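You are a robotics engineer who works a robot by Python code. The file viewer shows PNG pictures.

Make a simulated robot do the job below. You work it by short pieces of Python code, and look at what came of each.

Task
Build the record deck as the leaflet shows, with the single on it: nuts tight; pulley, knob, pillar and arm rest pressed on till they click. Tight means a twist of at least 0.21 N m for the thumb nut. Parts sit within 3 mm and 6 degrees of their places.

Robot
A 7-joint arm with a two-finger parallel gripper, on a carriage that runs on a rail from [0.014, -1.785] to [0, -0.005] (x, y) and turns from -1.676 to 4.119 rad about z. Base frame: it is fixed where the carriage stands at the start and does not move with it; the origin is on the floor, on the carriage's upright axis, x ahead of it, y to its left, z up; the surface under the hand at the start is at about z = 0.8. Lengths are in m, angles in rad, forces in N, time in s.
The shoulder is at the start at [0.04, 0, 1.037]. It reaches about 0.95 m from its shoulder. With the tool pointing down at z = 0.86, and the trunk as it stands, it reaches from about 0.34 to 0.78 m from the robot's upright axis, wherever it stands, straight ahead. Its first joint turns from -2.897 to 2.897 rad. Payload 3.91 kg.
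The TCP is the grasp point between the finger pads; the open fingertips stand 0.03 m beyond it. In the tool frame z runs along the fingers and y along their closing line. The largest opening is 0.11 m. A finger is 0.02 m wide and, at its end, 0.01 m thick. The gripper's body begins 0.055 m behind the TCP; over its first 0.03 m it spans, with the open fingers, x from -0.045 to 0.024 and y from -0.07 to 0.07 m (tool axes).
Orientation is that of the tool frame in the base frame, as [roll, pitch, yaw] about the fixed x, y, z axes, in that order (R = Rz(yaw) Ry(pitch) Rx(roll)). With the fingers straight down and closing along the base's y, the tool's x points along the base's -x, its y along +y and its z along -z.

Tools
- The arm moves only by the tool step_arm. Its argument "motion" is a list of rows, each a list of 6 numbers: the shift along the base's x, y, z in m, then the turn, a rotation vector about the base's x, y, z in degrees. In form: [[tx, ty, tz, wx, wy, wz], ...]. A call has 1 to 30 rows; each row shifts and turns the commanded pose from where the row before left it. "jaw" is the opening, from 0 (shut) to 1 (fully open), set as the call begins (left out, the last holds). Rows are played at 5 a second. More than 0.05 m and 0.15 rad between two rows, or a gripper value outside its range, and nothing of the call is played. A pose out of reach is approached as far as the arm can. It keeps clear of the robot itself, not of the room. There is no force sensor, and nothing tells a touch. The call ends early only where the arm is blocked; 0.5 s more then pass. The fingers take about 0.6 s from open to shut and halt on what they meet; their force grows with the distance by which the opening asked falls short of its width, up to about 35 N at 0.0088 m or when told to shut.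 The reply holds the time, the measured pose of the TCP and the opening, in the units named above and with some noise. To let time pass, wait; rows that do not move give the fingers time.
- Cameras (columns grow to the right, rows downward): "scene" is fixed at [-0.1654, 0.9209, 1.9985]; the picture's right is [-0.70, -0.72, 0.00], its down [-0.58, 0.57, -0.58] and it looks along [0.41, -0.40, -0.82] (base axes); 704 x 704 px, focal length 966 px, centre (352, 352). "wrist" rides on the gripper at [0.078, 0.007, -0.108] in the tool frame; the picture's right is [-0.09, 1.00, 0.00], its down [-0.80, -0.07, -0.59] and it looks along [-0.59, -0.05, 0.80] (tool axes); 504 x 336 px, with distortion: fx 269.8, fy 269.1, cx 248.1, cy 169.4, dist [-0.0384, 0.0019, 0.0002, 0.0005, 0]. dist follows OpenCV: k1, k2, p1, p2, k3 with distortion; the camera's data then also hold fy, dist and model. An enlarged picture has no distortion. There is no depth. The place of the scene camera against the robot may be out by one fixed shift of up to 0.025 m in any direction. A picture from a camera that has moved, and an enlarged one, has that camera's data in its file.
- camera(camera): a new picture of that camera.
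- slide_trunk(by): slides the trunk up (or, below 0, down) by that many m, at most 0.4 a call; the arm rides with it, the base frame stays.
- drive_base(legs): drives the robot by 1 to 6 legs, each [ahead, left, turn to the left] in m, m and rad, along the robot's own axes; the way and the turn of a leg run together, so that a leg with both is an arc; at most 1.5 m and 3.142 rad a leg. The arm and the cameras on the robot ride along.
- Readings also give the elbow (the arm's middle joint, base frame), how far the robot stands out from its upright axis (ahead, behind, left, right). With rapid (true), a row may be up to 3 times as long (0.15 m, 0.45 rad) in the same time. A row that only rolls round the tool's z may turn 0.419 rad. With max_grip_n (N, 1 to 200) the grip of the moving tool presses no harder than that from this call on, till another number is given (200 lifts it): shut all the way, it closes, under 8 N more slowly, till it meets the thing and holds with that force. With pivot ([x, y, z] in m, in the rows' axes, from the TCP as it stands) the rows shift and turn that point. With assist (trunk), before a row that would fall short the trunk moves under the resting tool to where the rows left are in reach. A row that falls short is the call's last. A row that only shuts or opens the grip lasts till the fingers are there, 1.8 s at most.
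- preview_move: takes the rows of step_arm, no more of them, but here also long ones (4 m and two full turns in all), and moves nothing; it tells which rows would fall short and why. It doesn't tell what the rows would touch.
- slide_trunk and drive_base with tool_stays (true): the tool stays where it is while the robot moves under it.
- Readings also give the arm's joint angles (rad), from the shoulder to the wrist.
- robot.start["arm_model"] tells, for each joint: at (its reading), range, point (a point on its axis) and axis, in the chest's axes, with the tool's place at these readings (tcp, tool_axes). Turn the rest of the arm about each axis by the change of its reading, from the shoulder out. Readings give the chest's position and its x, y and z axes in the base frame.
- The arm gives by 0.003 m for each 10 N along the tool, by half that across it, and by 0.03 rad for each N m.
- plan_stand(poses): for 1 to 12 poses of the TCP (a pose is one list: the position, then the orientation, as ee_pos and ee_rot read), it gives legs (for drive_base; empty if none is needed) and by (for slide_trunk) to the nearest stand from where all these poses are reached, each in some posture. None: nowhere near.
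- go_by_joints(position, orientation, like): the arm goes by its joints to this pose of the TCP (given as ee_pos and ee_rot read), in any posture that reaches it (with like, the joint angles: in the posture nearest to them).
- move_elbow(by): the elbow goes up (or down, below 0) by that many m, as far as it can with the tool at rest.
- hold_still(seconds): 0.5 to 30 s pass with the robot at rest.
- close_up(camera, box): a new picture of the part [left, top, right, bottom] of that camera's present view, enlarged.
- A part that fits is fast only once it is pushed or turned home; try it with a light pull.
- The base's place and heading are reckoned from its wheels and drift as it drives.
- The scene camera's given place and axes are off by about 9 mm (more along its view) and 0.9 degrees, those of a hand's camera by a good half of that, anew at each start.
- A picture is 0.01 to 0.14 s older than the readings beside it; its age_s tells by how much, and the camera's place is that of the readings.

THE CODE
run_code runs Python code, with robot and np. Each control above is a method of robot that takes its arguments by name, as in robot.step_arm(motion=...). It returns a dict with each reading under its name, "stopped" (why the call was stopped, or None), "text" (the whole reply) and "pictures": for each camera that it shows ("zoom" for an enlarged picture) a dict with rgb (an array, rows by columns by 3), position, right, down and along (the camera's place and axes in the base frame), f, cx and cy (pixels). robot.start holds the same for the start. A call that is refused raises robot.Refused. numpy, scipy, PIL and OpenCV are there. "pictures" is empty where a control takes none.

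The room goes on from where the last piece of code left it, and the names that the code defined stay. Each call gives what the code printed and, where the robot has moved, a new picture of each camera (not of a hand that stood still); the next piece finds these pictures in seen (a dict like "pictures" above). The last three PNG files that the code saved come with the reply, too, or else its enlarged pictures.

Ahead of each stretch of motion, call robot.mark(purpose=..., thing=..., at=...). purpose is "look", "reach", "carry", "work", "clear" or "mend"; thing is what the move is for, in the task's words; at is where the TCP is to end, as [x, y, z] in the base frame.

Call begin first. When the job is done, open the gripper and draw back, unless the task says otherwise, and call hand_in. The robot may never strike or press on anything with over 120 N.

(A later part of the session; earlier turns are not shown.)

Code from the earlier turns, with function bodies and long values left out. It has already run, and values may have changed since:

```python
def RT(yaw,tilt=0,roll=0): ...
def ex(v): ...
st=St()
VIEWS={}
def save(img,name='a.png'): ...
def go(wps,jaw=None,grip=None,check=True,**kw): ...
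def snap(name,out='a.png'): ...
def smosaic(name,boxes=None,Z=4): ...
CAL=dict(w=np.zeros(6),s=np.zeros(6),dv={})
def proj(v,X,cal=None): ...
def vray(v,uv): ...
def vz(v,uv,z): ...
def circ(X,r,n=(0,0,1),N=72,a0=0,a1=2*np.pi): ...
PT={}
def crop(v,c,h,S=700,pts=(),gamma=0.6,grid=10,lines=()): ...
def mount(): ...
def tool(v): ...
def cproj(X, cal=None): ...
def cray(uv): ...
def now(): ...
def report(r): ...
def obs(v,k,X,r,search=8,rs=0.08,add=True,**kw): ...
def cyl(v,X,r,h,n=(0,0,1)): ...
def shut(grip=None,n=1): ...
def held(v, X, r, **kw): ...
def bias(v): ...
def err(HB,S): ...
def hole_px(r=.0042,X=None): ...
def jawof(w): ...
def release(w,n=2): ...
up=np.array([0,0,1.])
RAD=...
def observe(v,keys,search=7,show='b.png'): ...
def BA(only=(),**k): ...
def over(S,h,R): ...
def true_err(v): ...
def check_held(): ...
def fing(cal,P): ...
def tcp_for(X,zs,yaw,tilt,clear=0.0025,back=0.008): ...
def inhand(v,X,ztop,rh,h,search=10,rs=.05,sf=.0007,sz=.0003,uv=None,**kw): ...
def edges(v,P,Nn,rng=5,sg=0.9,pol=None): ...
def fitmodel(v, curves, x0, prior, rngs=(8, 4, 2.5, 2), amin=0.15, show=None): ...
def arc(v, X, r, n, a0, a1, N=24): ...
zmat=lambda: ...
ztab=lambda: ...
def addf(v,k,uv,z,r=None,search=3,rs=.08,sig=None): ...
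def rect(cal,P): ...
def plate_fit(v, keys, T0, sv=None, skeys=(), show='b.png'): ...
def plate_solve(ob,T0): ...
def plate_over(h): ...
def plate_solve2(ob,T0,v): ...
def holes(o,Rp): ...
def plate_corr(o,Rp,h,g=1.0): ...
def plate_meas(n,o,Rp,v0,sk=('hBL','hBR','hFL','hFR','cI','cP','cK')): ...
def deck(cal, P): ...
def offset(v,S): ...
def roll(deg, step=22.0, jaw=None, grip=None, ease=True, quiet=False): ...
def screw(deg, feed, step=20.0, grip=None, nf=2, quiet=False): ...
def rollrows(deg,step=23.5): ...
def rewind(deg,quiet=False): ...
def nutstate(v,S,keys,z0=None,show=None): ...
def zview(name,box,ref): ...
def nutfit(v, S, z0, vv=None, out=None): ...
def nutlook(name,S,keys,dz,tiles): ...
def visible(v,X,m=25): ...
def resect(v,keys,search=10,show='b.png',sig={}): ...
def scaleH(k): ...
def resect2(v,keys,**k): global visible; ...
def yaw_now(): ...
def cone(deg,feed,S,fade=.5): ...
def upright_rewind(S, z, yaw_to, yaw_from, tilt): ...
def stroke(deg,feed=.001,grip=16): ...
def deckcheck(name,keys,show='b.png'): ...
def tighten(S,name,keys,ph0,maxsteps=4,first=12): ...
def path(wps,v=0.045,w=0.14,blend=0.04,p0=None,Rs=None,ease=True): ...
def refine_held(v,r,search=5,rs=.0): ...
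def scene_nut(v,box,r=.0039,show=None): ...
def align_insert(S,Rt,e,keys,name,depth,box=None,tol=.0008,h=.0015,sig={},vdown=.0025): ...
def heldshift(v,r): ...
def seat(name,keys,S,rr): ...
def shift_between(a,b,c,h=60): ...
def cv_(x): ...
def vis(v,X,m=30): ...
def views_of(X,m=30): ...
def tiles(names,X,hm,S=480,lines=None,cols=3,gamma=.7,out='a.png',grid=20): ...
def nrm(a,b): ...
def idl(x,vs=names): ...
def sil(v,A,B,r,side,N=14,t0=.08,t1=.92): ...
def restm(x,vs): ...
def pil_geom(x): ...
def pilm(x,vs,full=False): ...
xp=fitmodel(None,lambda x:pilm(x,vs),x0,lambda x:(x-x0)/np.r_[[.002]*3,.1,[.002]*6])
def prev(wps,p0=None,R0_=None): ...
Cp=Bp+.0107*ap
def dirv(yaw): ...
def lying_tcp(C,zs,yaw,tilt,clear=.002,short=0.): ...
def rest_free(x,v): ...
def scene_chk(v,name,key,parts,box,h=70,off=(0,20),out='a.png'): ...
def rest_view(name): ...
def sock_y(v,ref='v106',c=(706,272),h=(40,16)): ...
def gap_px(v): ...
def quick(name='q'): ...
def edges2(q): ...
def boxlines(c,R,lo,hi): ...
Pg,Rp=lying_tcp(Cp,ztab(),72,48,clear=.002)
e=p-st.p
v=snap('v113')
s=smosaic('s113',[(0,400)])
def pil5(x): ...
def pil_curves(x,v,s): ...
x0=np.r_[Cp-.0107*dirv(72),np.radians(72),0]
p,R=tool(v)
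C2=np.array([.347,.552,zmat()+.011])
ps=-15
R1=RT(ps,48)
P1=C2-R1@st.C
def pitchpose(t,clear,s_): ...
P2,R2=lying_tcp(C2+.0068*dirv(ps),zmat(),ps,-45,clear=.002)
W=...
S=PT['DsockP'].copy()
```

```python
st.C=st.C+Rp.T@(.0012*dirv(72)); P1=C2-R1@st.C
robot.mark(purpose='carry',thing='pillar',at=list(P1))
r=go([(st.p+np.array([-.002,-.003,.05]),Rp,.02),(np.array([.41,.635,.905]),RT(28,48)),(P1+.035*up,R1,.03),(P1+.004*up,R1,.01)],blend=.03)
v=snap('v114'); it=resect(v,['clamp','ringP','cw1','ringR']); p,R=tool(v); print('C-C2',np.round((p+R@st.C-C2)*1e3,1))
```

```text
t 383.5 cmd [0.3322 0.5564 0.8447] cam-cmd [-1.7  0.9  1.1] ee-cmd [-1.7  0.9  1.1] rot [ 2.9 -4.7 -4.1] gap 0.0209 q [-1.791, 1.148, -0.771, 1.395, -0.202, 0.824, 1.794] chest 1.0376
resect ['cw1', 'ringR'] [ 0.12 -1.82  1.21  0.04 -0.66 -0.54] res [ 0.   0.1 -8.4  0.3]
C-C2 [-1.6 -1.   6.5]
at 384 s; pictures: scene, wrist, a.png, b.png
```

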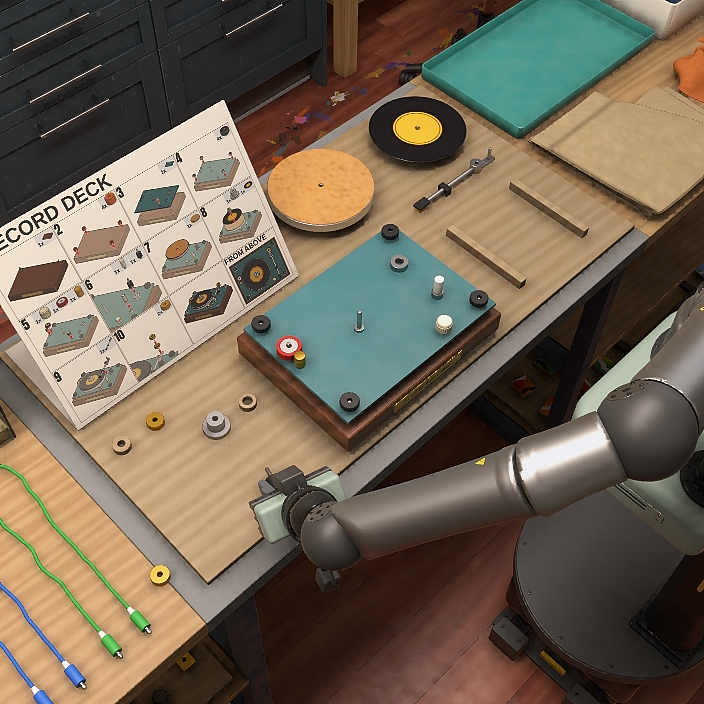

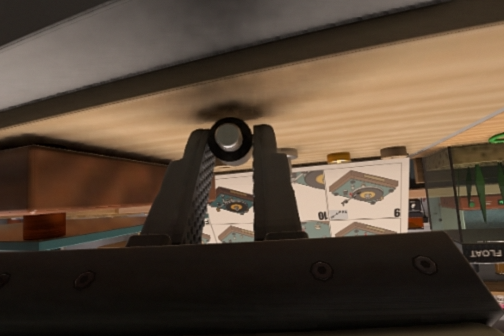

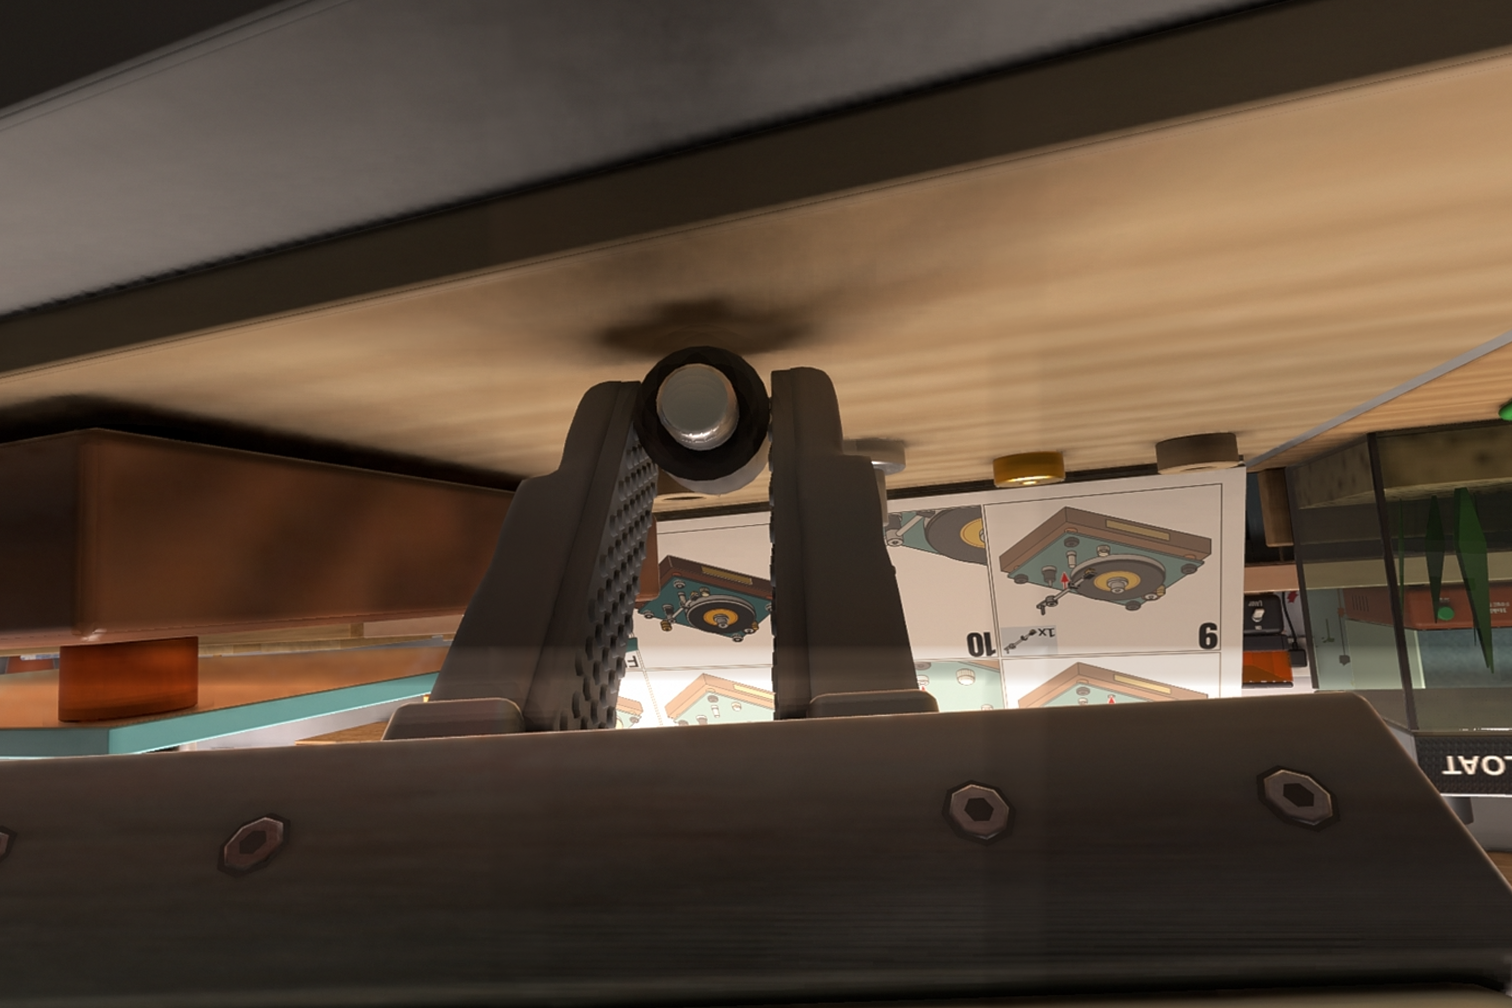

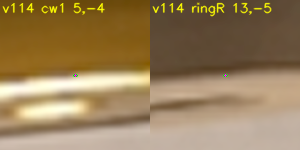

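```python
CAL['dv'].pop('v114',None); p,R=tool(v); d=p+R@st.C-C2; print(np.round(d*1e3,1))
print('board edge',[np.round(vz(v,uv,zmat()),4) for uv in[(200,333),(700,221),(1300,92)]])
r=go([(st.p-(d[2]+.0003)*up,R1)],v=.002)
v=snap('v115',None); p,R=tool(v); C2=p+R@st.C; print('C2',C2,zmat()+.011); C2[2]=zmat()+.011
robot.mark(purpose='reach',thing='pillar',at=list(P2))
release(.042)
v=snap('v116','a.png')
```

```text
[-1.7  0.9  5.2]
board edge [array([0.3036, 0.4881, 0.8133]), array([0.3027, 0.5699, 0.8133]), array([0.303 , 0.6314, 0.8133])]
t 384.6 cmd [0.3322 0.5564 0.8392] cam-cmd [-0.7  1.2  2. ] ee-cmd [-2.5  1.5  2. ] rot [ 3.9 -3.1 -2.2] gap 0.0209 q [-1.789, 1.157, -0.77, 1.393, -0.201, 0.82, 1.798] chest 1.0377
C2 [0.3464 0.5532 0.8249] 0.8242738798542492
at 385 s; pictures: scene, wrist, a.png
```

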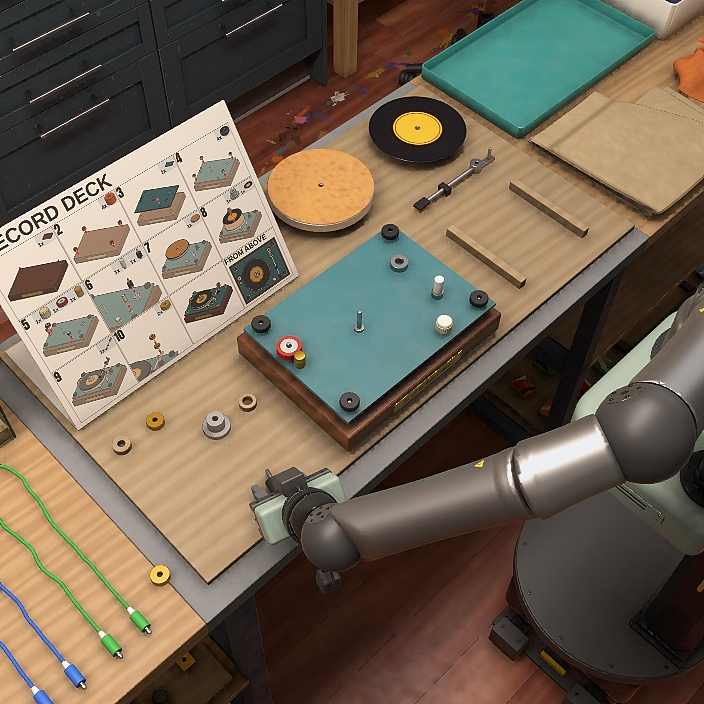

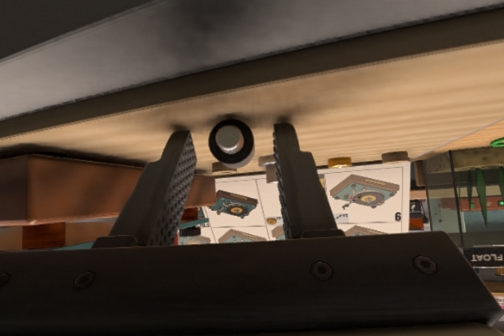

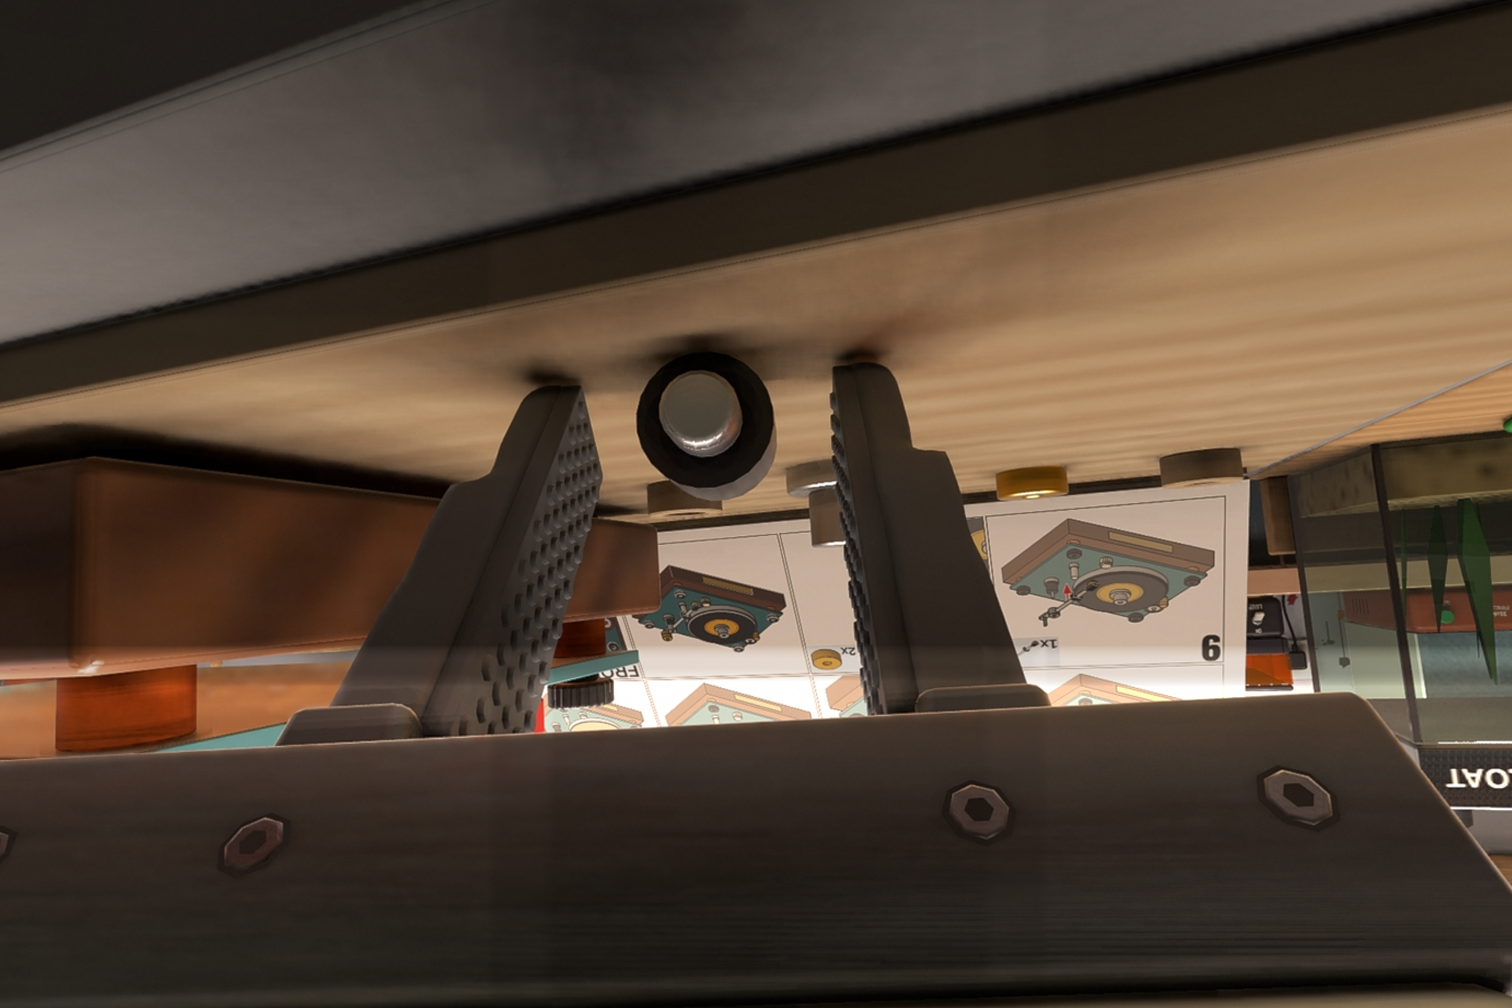

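```python
P2,R2=lying_tcp(C2+.0068*dirv(ps),zmat(),ps,-45,clear=.002)
r=go([pitchpose(38,.012,.006),pitchpose(15,.016,.004),pitchpose(-15,.016,.002),pitchpose(-38,.012,.001),(P2+.006*up,R2)],w=.105,v=.02,blend=.01)
v=snap('v117')
def pil_top(x,v):
    B,a=pil5(x)
    return [(v,sil(v,B,B+.0214*a,.011,sg,10)) for sg in(-1,1)]+[(v,arc(v,B,.011,a,-60,60,16)),(v,arc(v,B+.0214*a,.011,a,-60,60,16))]+[(v,sil(v,B,B-.009*a,.006,sg,6,.2,.8)) for sg in(-1,1)]+[(v,sil(v,B+.0214*a,B+.0398*a,.003,sg,8,.2,.85)) for sg in(-1,1)]+[(v,arc(v,B-.009*a,.0049,a,-50,50,6))]
x0=np.r_[C2-.0107*dirv(ps),np.radians(ps),0]
x=fitmodel(None,lambda x:pil_top(x,v),x0,lambda x:(x-x0)/np.r_[.003,.003,.0004,.05,.004],rngs=(14,8,4,2.5,2)); print(np.round((x-x0)*1e3,1))
tiles(['v117'],C2,.035,S=700,out='b.png',lines=lambda w:[c[1] for c in pil_top(x,w)])
```

```text
t 389.1 cmd [0.3654 0.5481 0.8476] cam-cmd [-1.8  0.9  1. ] ee-cmd [-2.2 -0.   1.1] rot [-7.2  0.5 -3.2] gap 0.0422 q [-0.78, 1.171, 0.122, 0.96, 0.578, 1.442, 0.911] chest 1.0376
edge med px 0.23 inl 0.8 sd [0.12 0.04 0.29 1.82 6.85]
[  0.5  -0.3  -2.9 -11.3 -22.9]
at 389 s; pictures: scene, wrist, a.png, b.png
```

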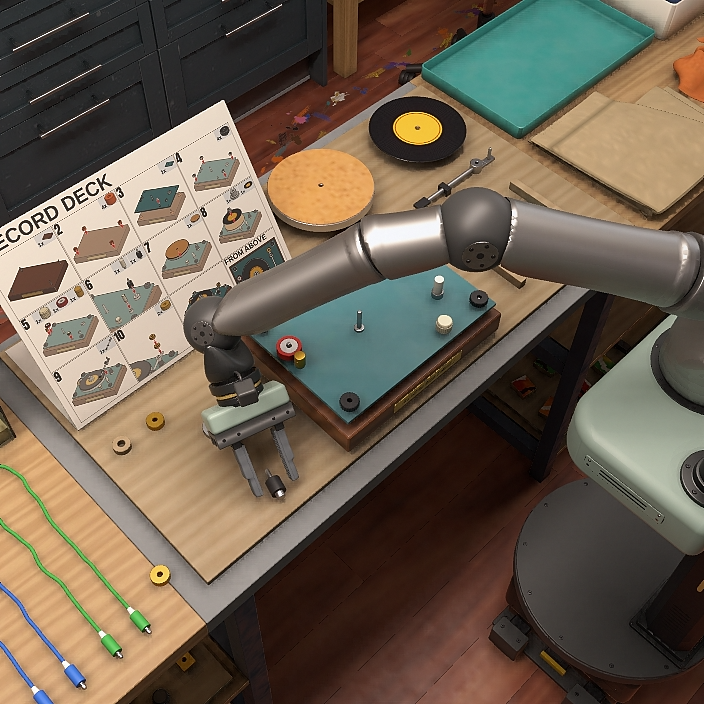

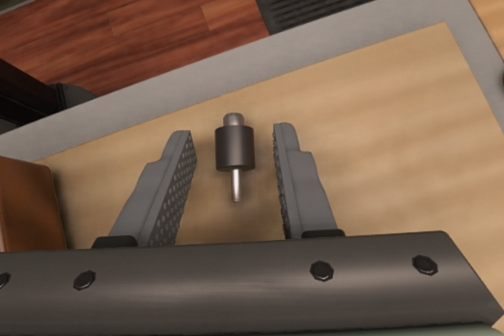

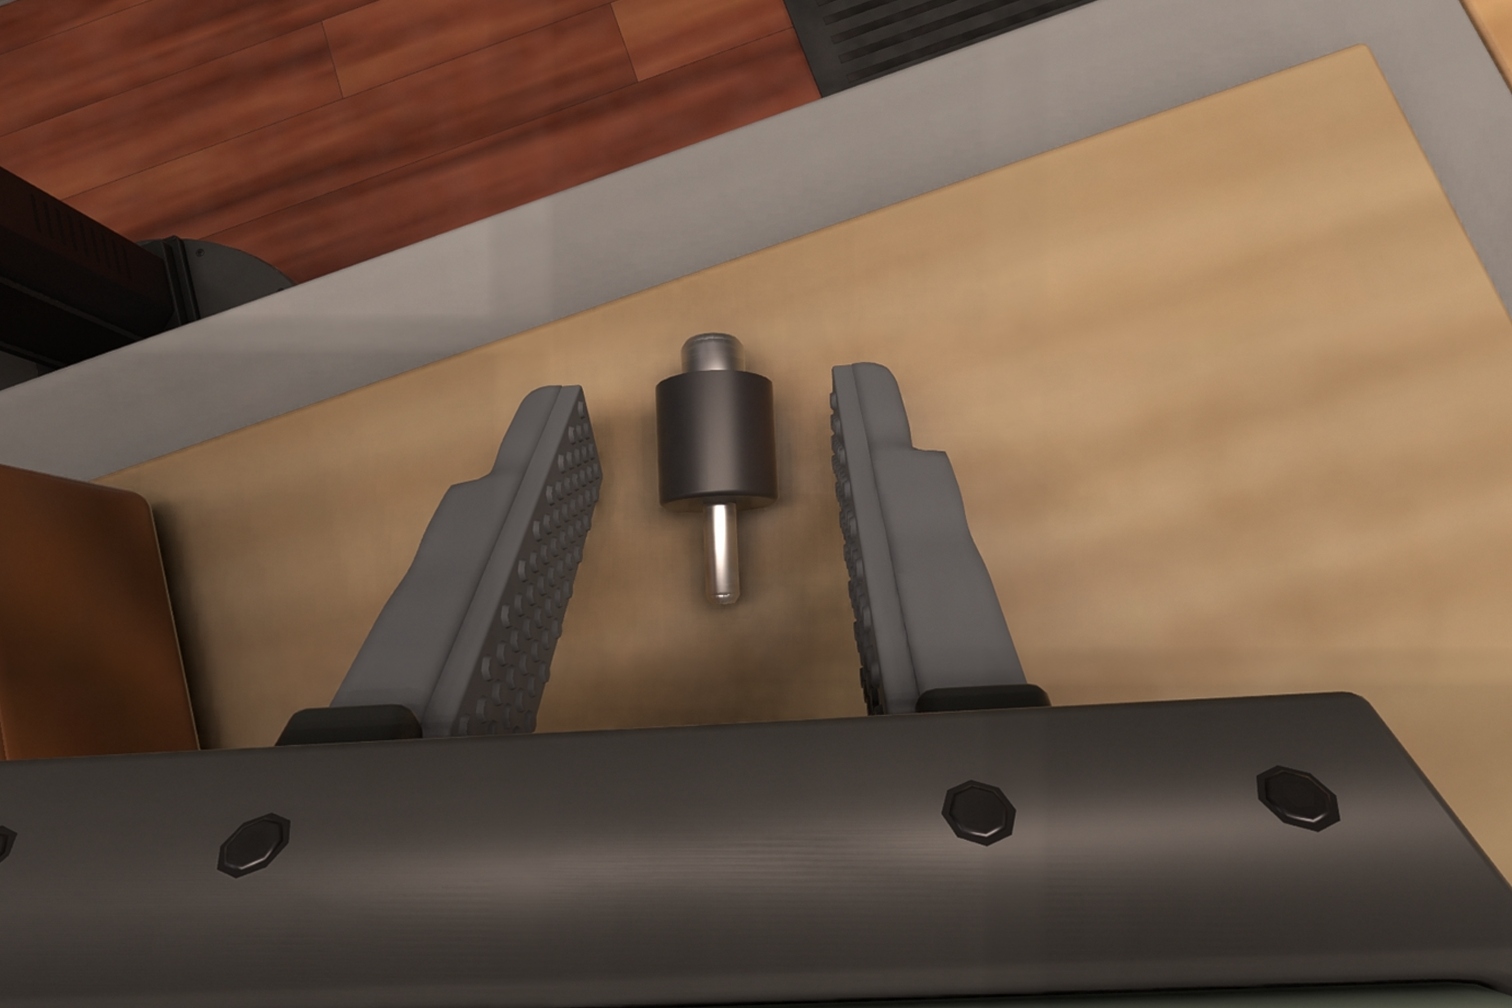

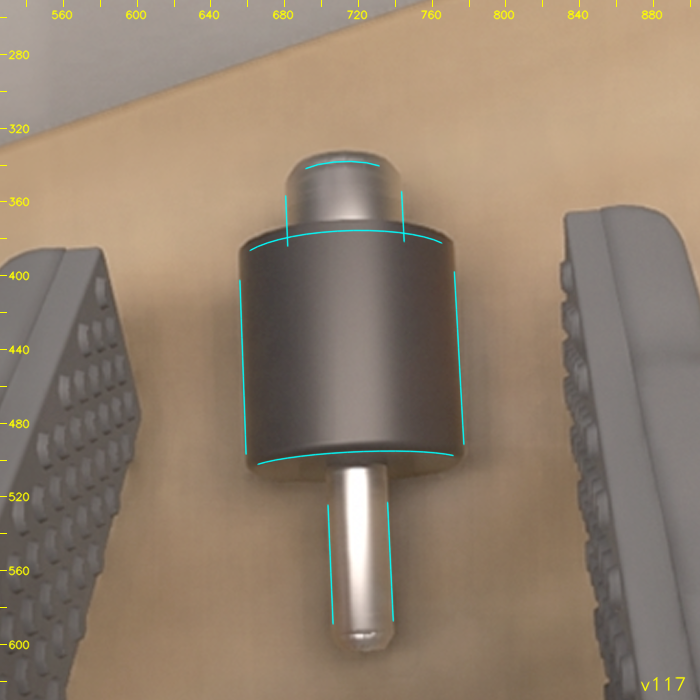

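```python
s=smosaic('s117',[(190,400)])
zc=zmat()+.011
def pil_m(x,w,sh=0):
    # x: Bx,By,yaw,L,L1,L2,r,r1,r2 ; B = true shoulder plane; chamfer c
    B=np.r_[x[:2],zc]+sh; a=np.array([np.cos(x[2]),np.sin(x[2]),0]); L,L1,L2,r,r1,r2=x[3:9]; c=.0006
    cs=[sil(w,B,B+L*a,r,sg,10,.15,.85) for sg in(-1,1)]+[sil(w,B,B-L1*a,r1,sg,6,.35,.75) for sg in(-1,1)]+[sil(w,B+L*a,B+(L+L2)*a,r2,sg,8,.3,.85) for sg in(-1,1)]
    cs+=[arc(w,B,r-c,a,-45,45,14),arc(w,B+L*a,r-c,a,-45,45,14),arc(w,B-L1*a,r1-.001,a,-40,40,6)]
    return [(w,k) for k in cs]
x0=np.r_[(C2-.011*dirv(ps))[:2],np.radians(ps),.0226,.009,.018,.011,.006,.003]
x0[:2]-=.0001*dirv(ps)[:2]
x=fitmodel(None,lambda x:pil_m(x,v),x0,lambda x:(x-x0)/np.r_[.003,.003,.05,.001,.001,.001,.0005,.0005,.0005],rngs=(4,2.5,2)); print(np.round(x*1e3,2))
tiles(['v117','s117'],C2,.035,S=700,out='b.png',lines=lambda w:[c[1] for c in pil_m(x,w)])
p,R=tool(v); a=np.array([np.cos(x[2]),np.sin(x[2]),0]); B=np.r_[x[:2],zc]
print('low corner rel',np.round(np.array([(p+R@np.array([-.0095,0,st.ztip])-B)@u for u in(a,np.cross(up,a),up)])*1e3,1),'front corner',np.round((p+R@np.array([.0095,0,st.ztip])-B)@a*1e3,1))
```

```text
edge med px 0.14 inl 0.94 sd [0.03 0.03 1.15 0.05 0.06 1.   0.03 0.04 0.03]
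[ 336.41  555.95 -270.39   22.23    8.79   17.98   10.75    5.69    3.01]
low corner rel [15.1  0.3 -2.1] front corner 1.7
at 389 s; pictures: b.png
```

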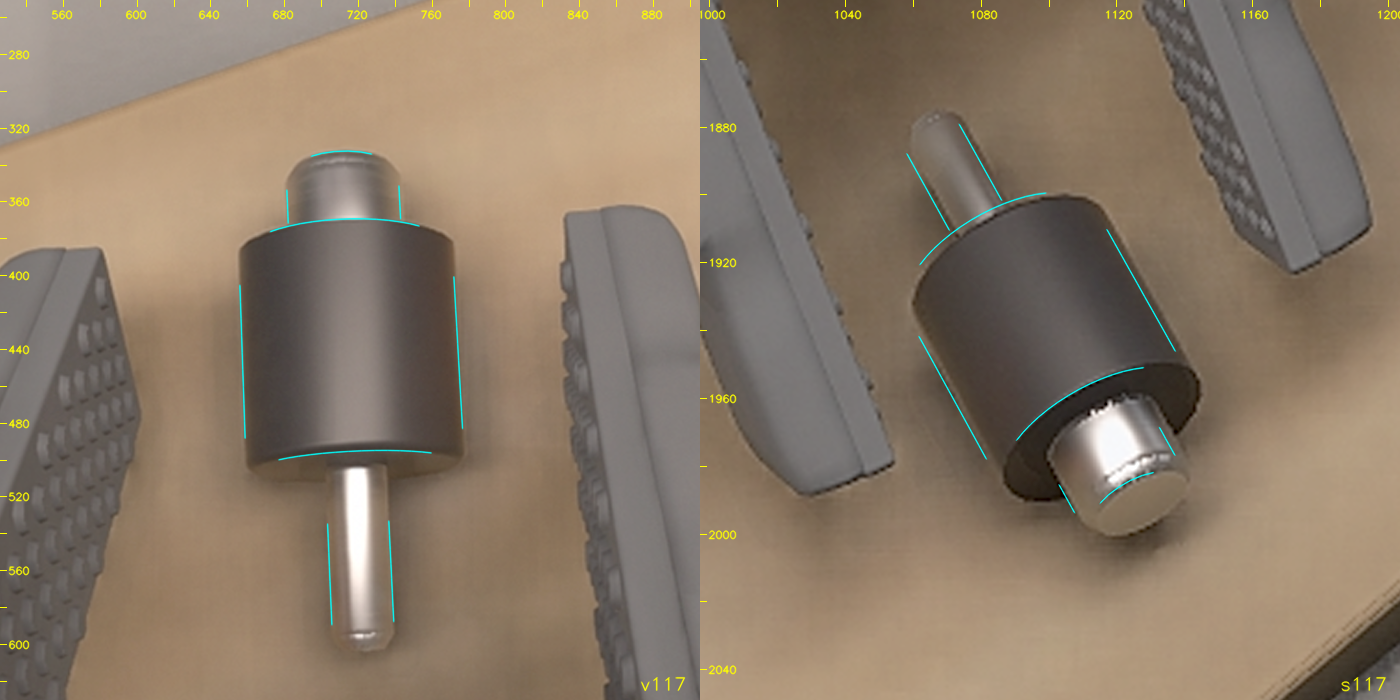

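```python
r=go([(st.p+.0027*a-.0070*up,R2)],v=.003)
v=snap('v118',None); p,R=tool(v)
print('low corner rel',np.round(np.array([(p+R@np.array([-.0095,0,st.ztip])-B)@u for u in(a,np.cross(up,a),up)])*1e3,1),'front corner',np.round((p+R@np.array([.0095,0,st.ztip])-B)@a*1e3,1))
r=shut(200)
v=snap('v119'); s=smosaic('s119',[(190,400)])
xd=x.copy(); x0=x.copy()
x=fitmodel(None,lambda x:pil_m(x,v)[2:],x0,lambda x:(x-x0)/np.r_[.003,.003,.05,.0003,.0003,.001,.00005,.0003,.0003],rngs=(8,4,2.5,2)); print(np.round(x*1e3,2))
tiles(['v119','s119'],C2,.035,S=700,out='b.png',lines=lambda w:[c[1] for c in pil_m(x,w)])
```

```text
t 390.2 cmd [0.368  0.5474 0.8406] cam-cmd [-1.1  0.6 -0.8] ee-cmd [-1.8  1.2 -0.2] rot [-7.2  0.7 -1.7] gap 0.0422 q [-0.778, 1.19, 0.122, 0.941, 0.576, 1.442, 0.909] chest 1.0376
low corner rel [ 18.6   0.2 -10.8] front corner 5.2
t 390.8 cmd [0.368  0.5474 0.8406] cam-cmd [-1.1  0.7 -0.8] ee-cmd [-1.9  1.2 -0.3] rot [-6.9  0.3 -2. ] gap 0.0205 q [-0.778, 1.19, 0.122, 0.942, 0.576, 1.442, 0.909] chest 1.0376
edge med px 0.05 inl 0.98 sd [0.04 0.03 1.04 0.06 0.06 1.   0.05 0.03 0.02]
[ 337.62  555.58 -268.83   21.47    8.74   17.98   10.75    5.75    3.02]
at 391 s; pictures: scene, wrist, a.png, b.png
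```

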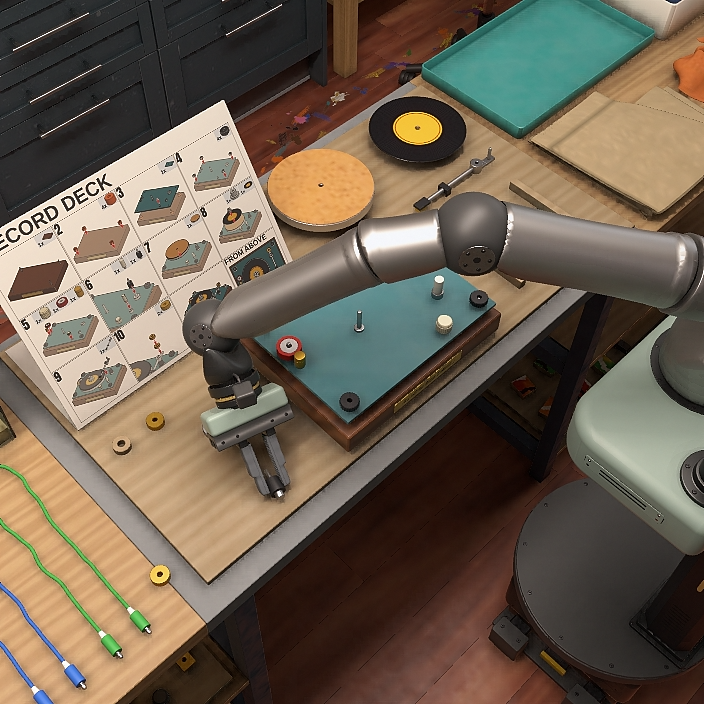

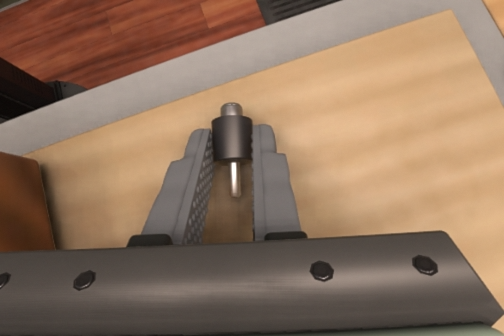

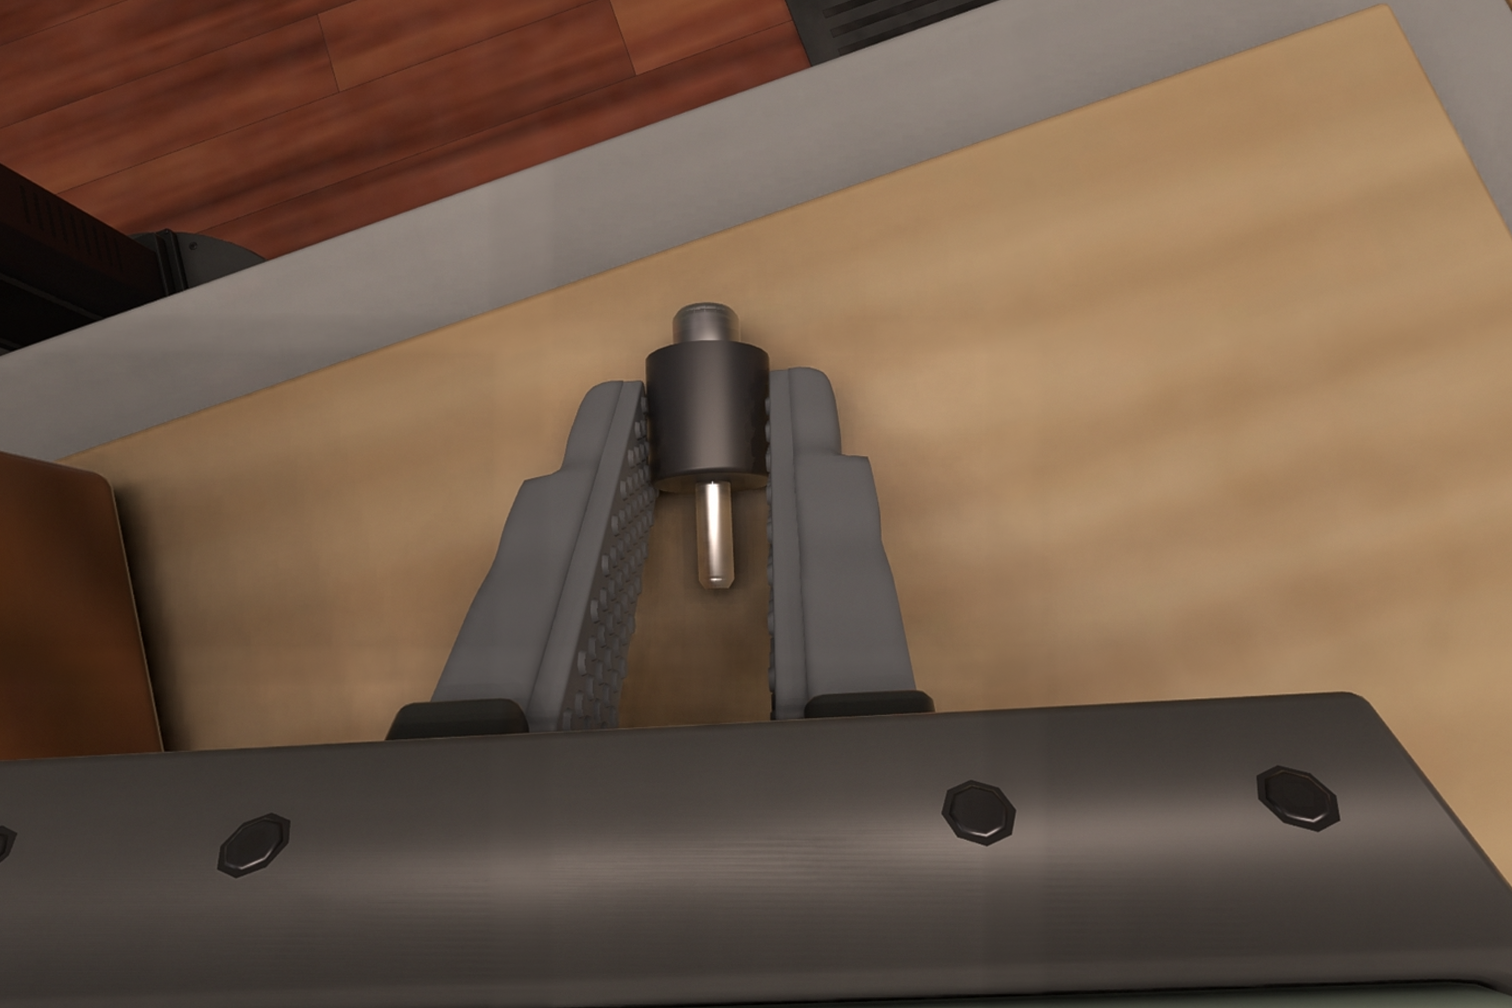

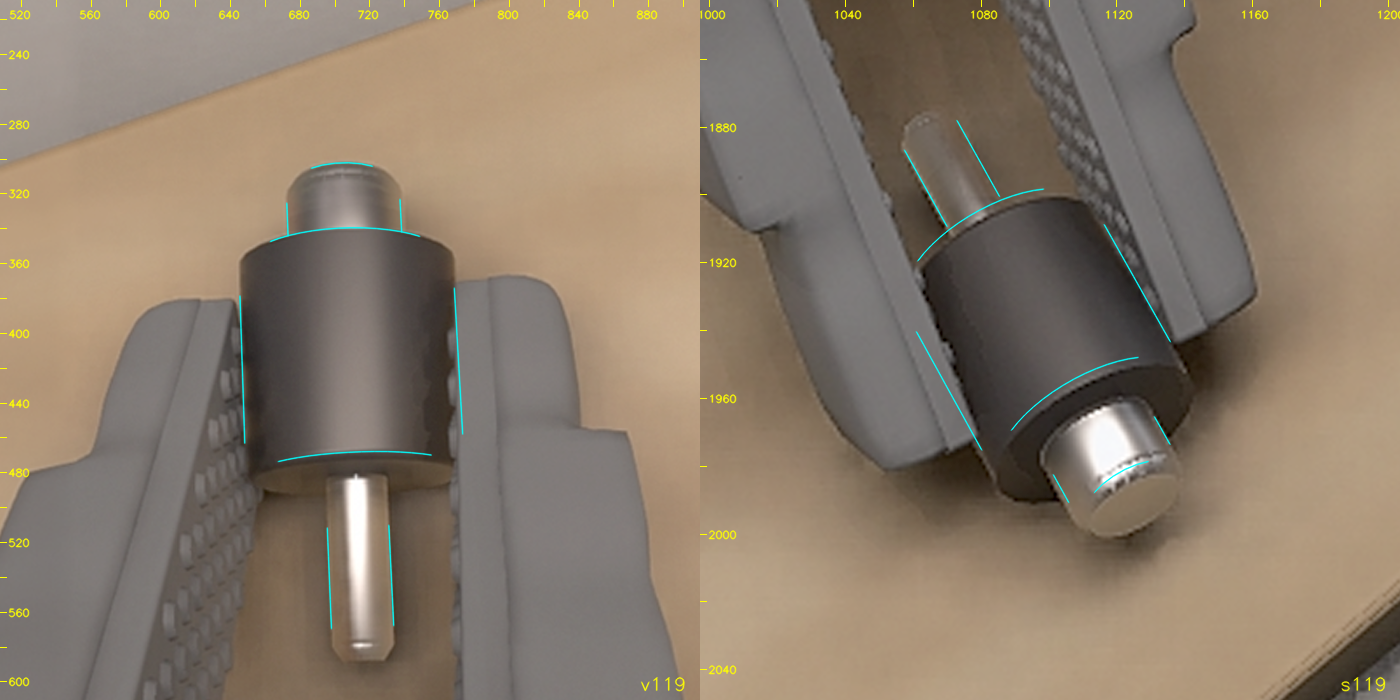

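```python
p,R=tool(v); a=np.array([np.cos(x[2]),np.sin(x[2]),0]); B=np.r_[x[:2],zc]
o,dd=vray(v,proj(v,B)); B=B+.0006*dd
st.n=R.T@a; st.HB=R.T@(B-p)-.0089*st.n; st.H=st.HB+.0312*st.n; st.huv=cproj(st.H); print(st.n,st.HB,st.H)
S=PT['DsockP'].copy(); S[2]=.8915
Rt=RT(70,45); Rt=ex(np.cross(Rt@st.n,up))@Rt
robot.mark(purpose='carry',thing='pillar',at=list(over(S,-.009,Rt)))
r=go([(st.p+np.array([-.004,0,.06]),RT(-15,-42),.025),(np.array([.375,.49,.975]),RT(0,-15)),(np.array([.45,.27,1.0]),RT(52,35)),(over(S,.04,Rt),Rt,.03),(over(S,.010,Rt),Rt,.012)],blend=.05)
v=snap('v120'); it=resect(v,['DsockP','RE','KN','DcS','Dspindle','NBR','NBL','PU']); d=offset(v,S); e=true_err(v)
PIL=[(.0058,0,.0089),(.0109,.0089,.0312),(.003,.0312,.0492)]
s,sh=scene_chk(v,'s120','NBR',PIL,(310,170),h=85,off=(0,-30),out='c.png')
```

```text
[-0.7082 -0.005  -0.706 ] [ 0.0165 -0.0003  0.0391] [-0.0056 -0.0004  0.0171]
t 395.8 cmd [0.47   0.1703 0.9408] cam-cmd [ 0.8 -1.5 -0.7] ee-cmd [ 0.2 -1.  -1.1] rot [  7.2   4.  -10.1] gap 0.0205 q [0.483, 0.442, 0.651, 2.265, 1.274, 0.464, -2.297] chest 1.0376
resect ['DsockP', 'RE', 'DcS', 'Dspindle', 'NBR', 'PU'] [ 0.69  1.26 -0.22 -0.15 -0.94  6.65] res [-0.6 -5.7  0.  -0.3 -2.8  1.2 -0.  -6.3  0.4  0.7  1.5 -7.7]
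part - target mm [0.66 0.36 9.17]
true-cmd mm [ 0.66  0.36 -0.83]
scene shift at NBR [0.12 1.4 ]
at 396 s; pictures: scene, wrist, a.png, b.png, c.png
```

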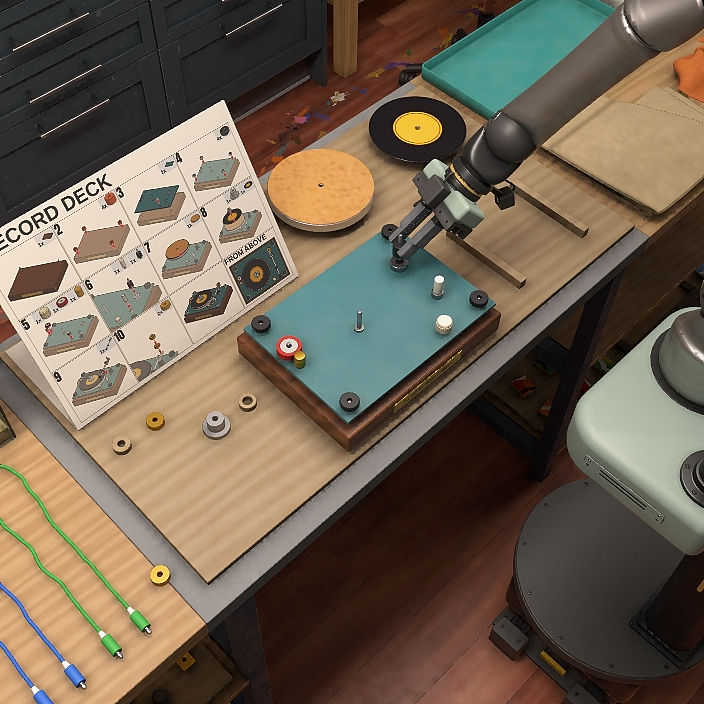

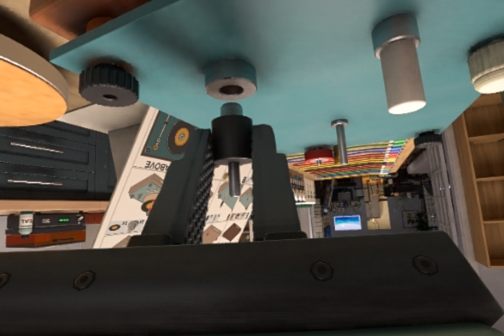

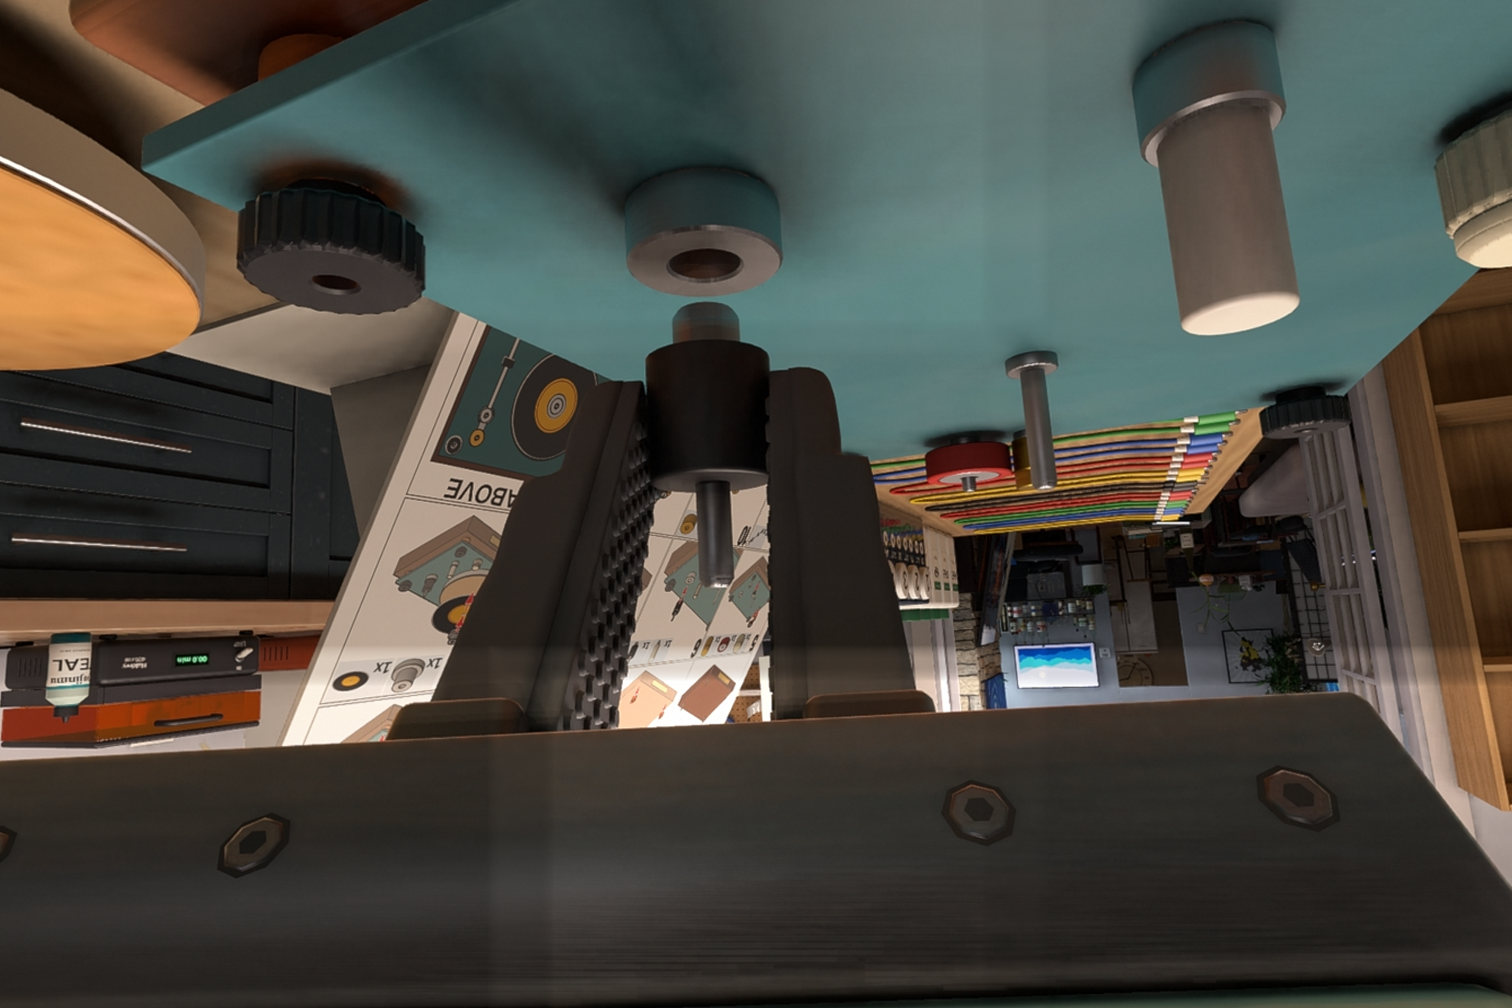

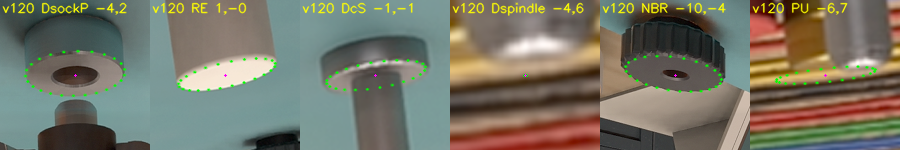

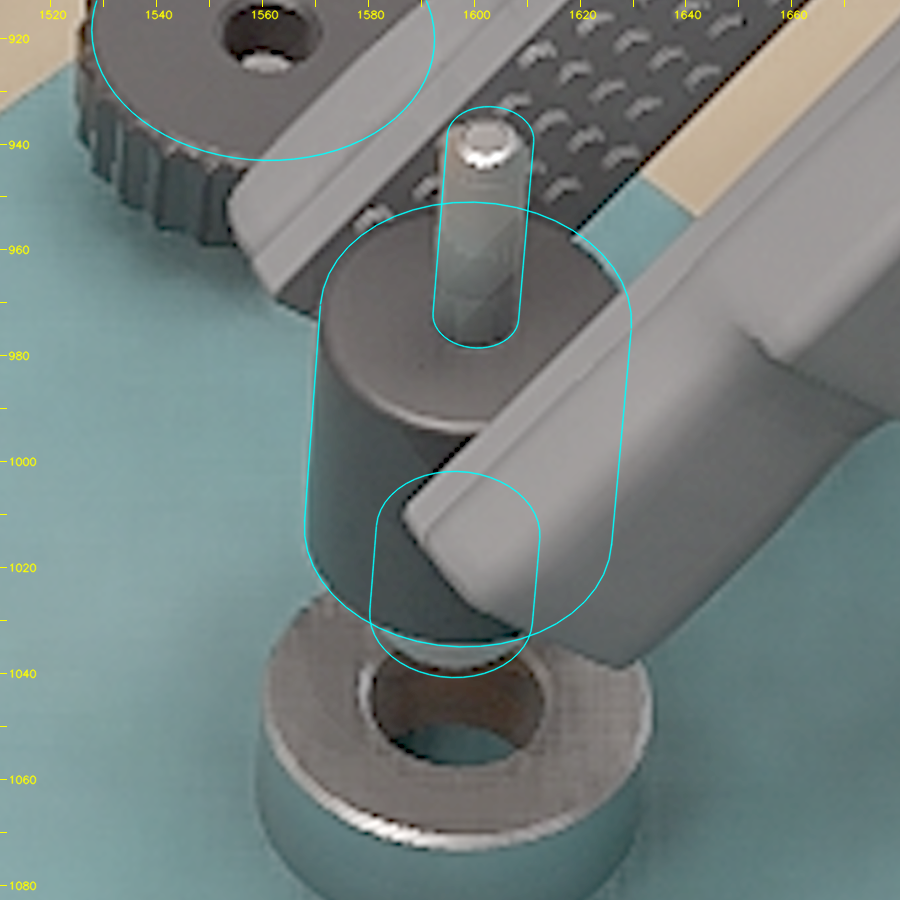

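```python
PT['BP']=np.r_[PT['DsockP'][:2],.8918]; RAD['BP']=.0066; S=PT['BP'].copy()
def pil_view(name,keys=('BP','RE','NBR'),new=True):
    v=snap(name,None) if new else VIEWS[name]
    it=resect(v,list(keys),show='b.png',sig={'RE':1.2,'NBR':1.5}); d=offset(v,S); e=true_err(v)
    p,R=tool(v); n=R@st.n; Xb=p+R@st.HB
    ls=[proj(v,c) for c in [circ(S,.0134),circ(S,.0066),circ(Xb,.0048,n),arc(v,Xb+.0089*n,.0104,n,-90,90),circ(Xb+.0312*n,.0104,n)]]
    save(crop(v,proj(v,Xb)+[0,40],160,S=700,lines=ls),'a.png'); return v,d
v,d=pil_view('v120',new=False)
r=go([(st.p+np.r_[-.8*d[:2],-(d[2]-.002)],Rt)],v=.004)
v,d=pil_view('v121')
s,sh=scene_chk(v,'s121','NBR',PIL,(310,170),h=85,off=(0,-30),out='c.png')
```

```text
resect ['BP', 'RE', 'NBR'] [-0.11  1.58 -0.23 -0.11 -0.76  0.55] res [-0.3  0.1  0.1 -1.   0.8  1.2]
part - target mm [0.69 0.32 8.86]
true-cmd mm [ 0.69  0.32 -0.84]
t 396.8 cmd [0.4695 0.17   0.9339] cam-cmd [-1.8  0.6 -0.3] ee-cmd [-3.1 -0.2 -0.4] rot [  7.5   2.7 -11.9] gap 0.0205 q [0.49, 0.454, 0.66, 2.278, 1.304, 0.45, -2.335] chest 1.0376
resect ['BP', 'RE', 'NBR'] [-0.45  0.1   0.64  0.13 -0.96  0.58] res [-0.6  0.3  0.5 -0.7  0.6  1.3]
part - target mm [-2.72  0.67  3.38]
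true-cmd mm [-2.17  0.93  0.54]
scene shift at NBR [0.63 1.73]
at 397 s; pictures: scene, wrist, b.png, a.png, c.png
```

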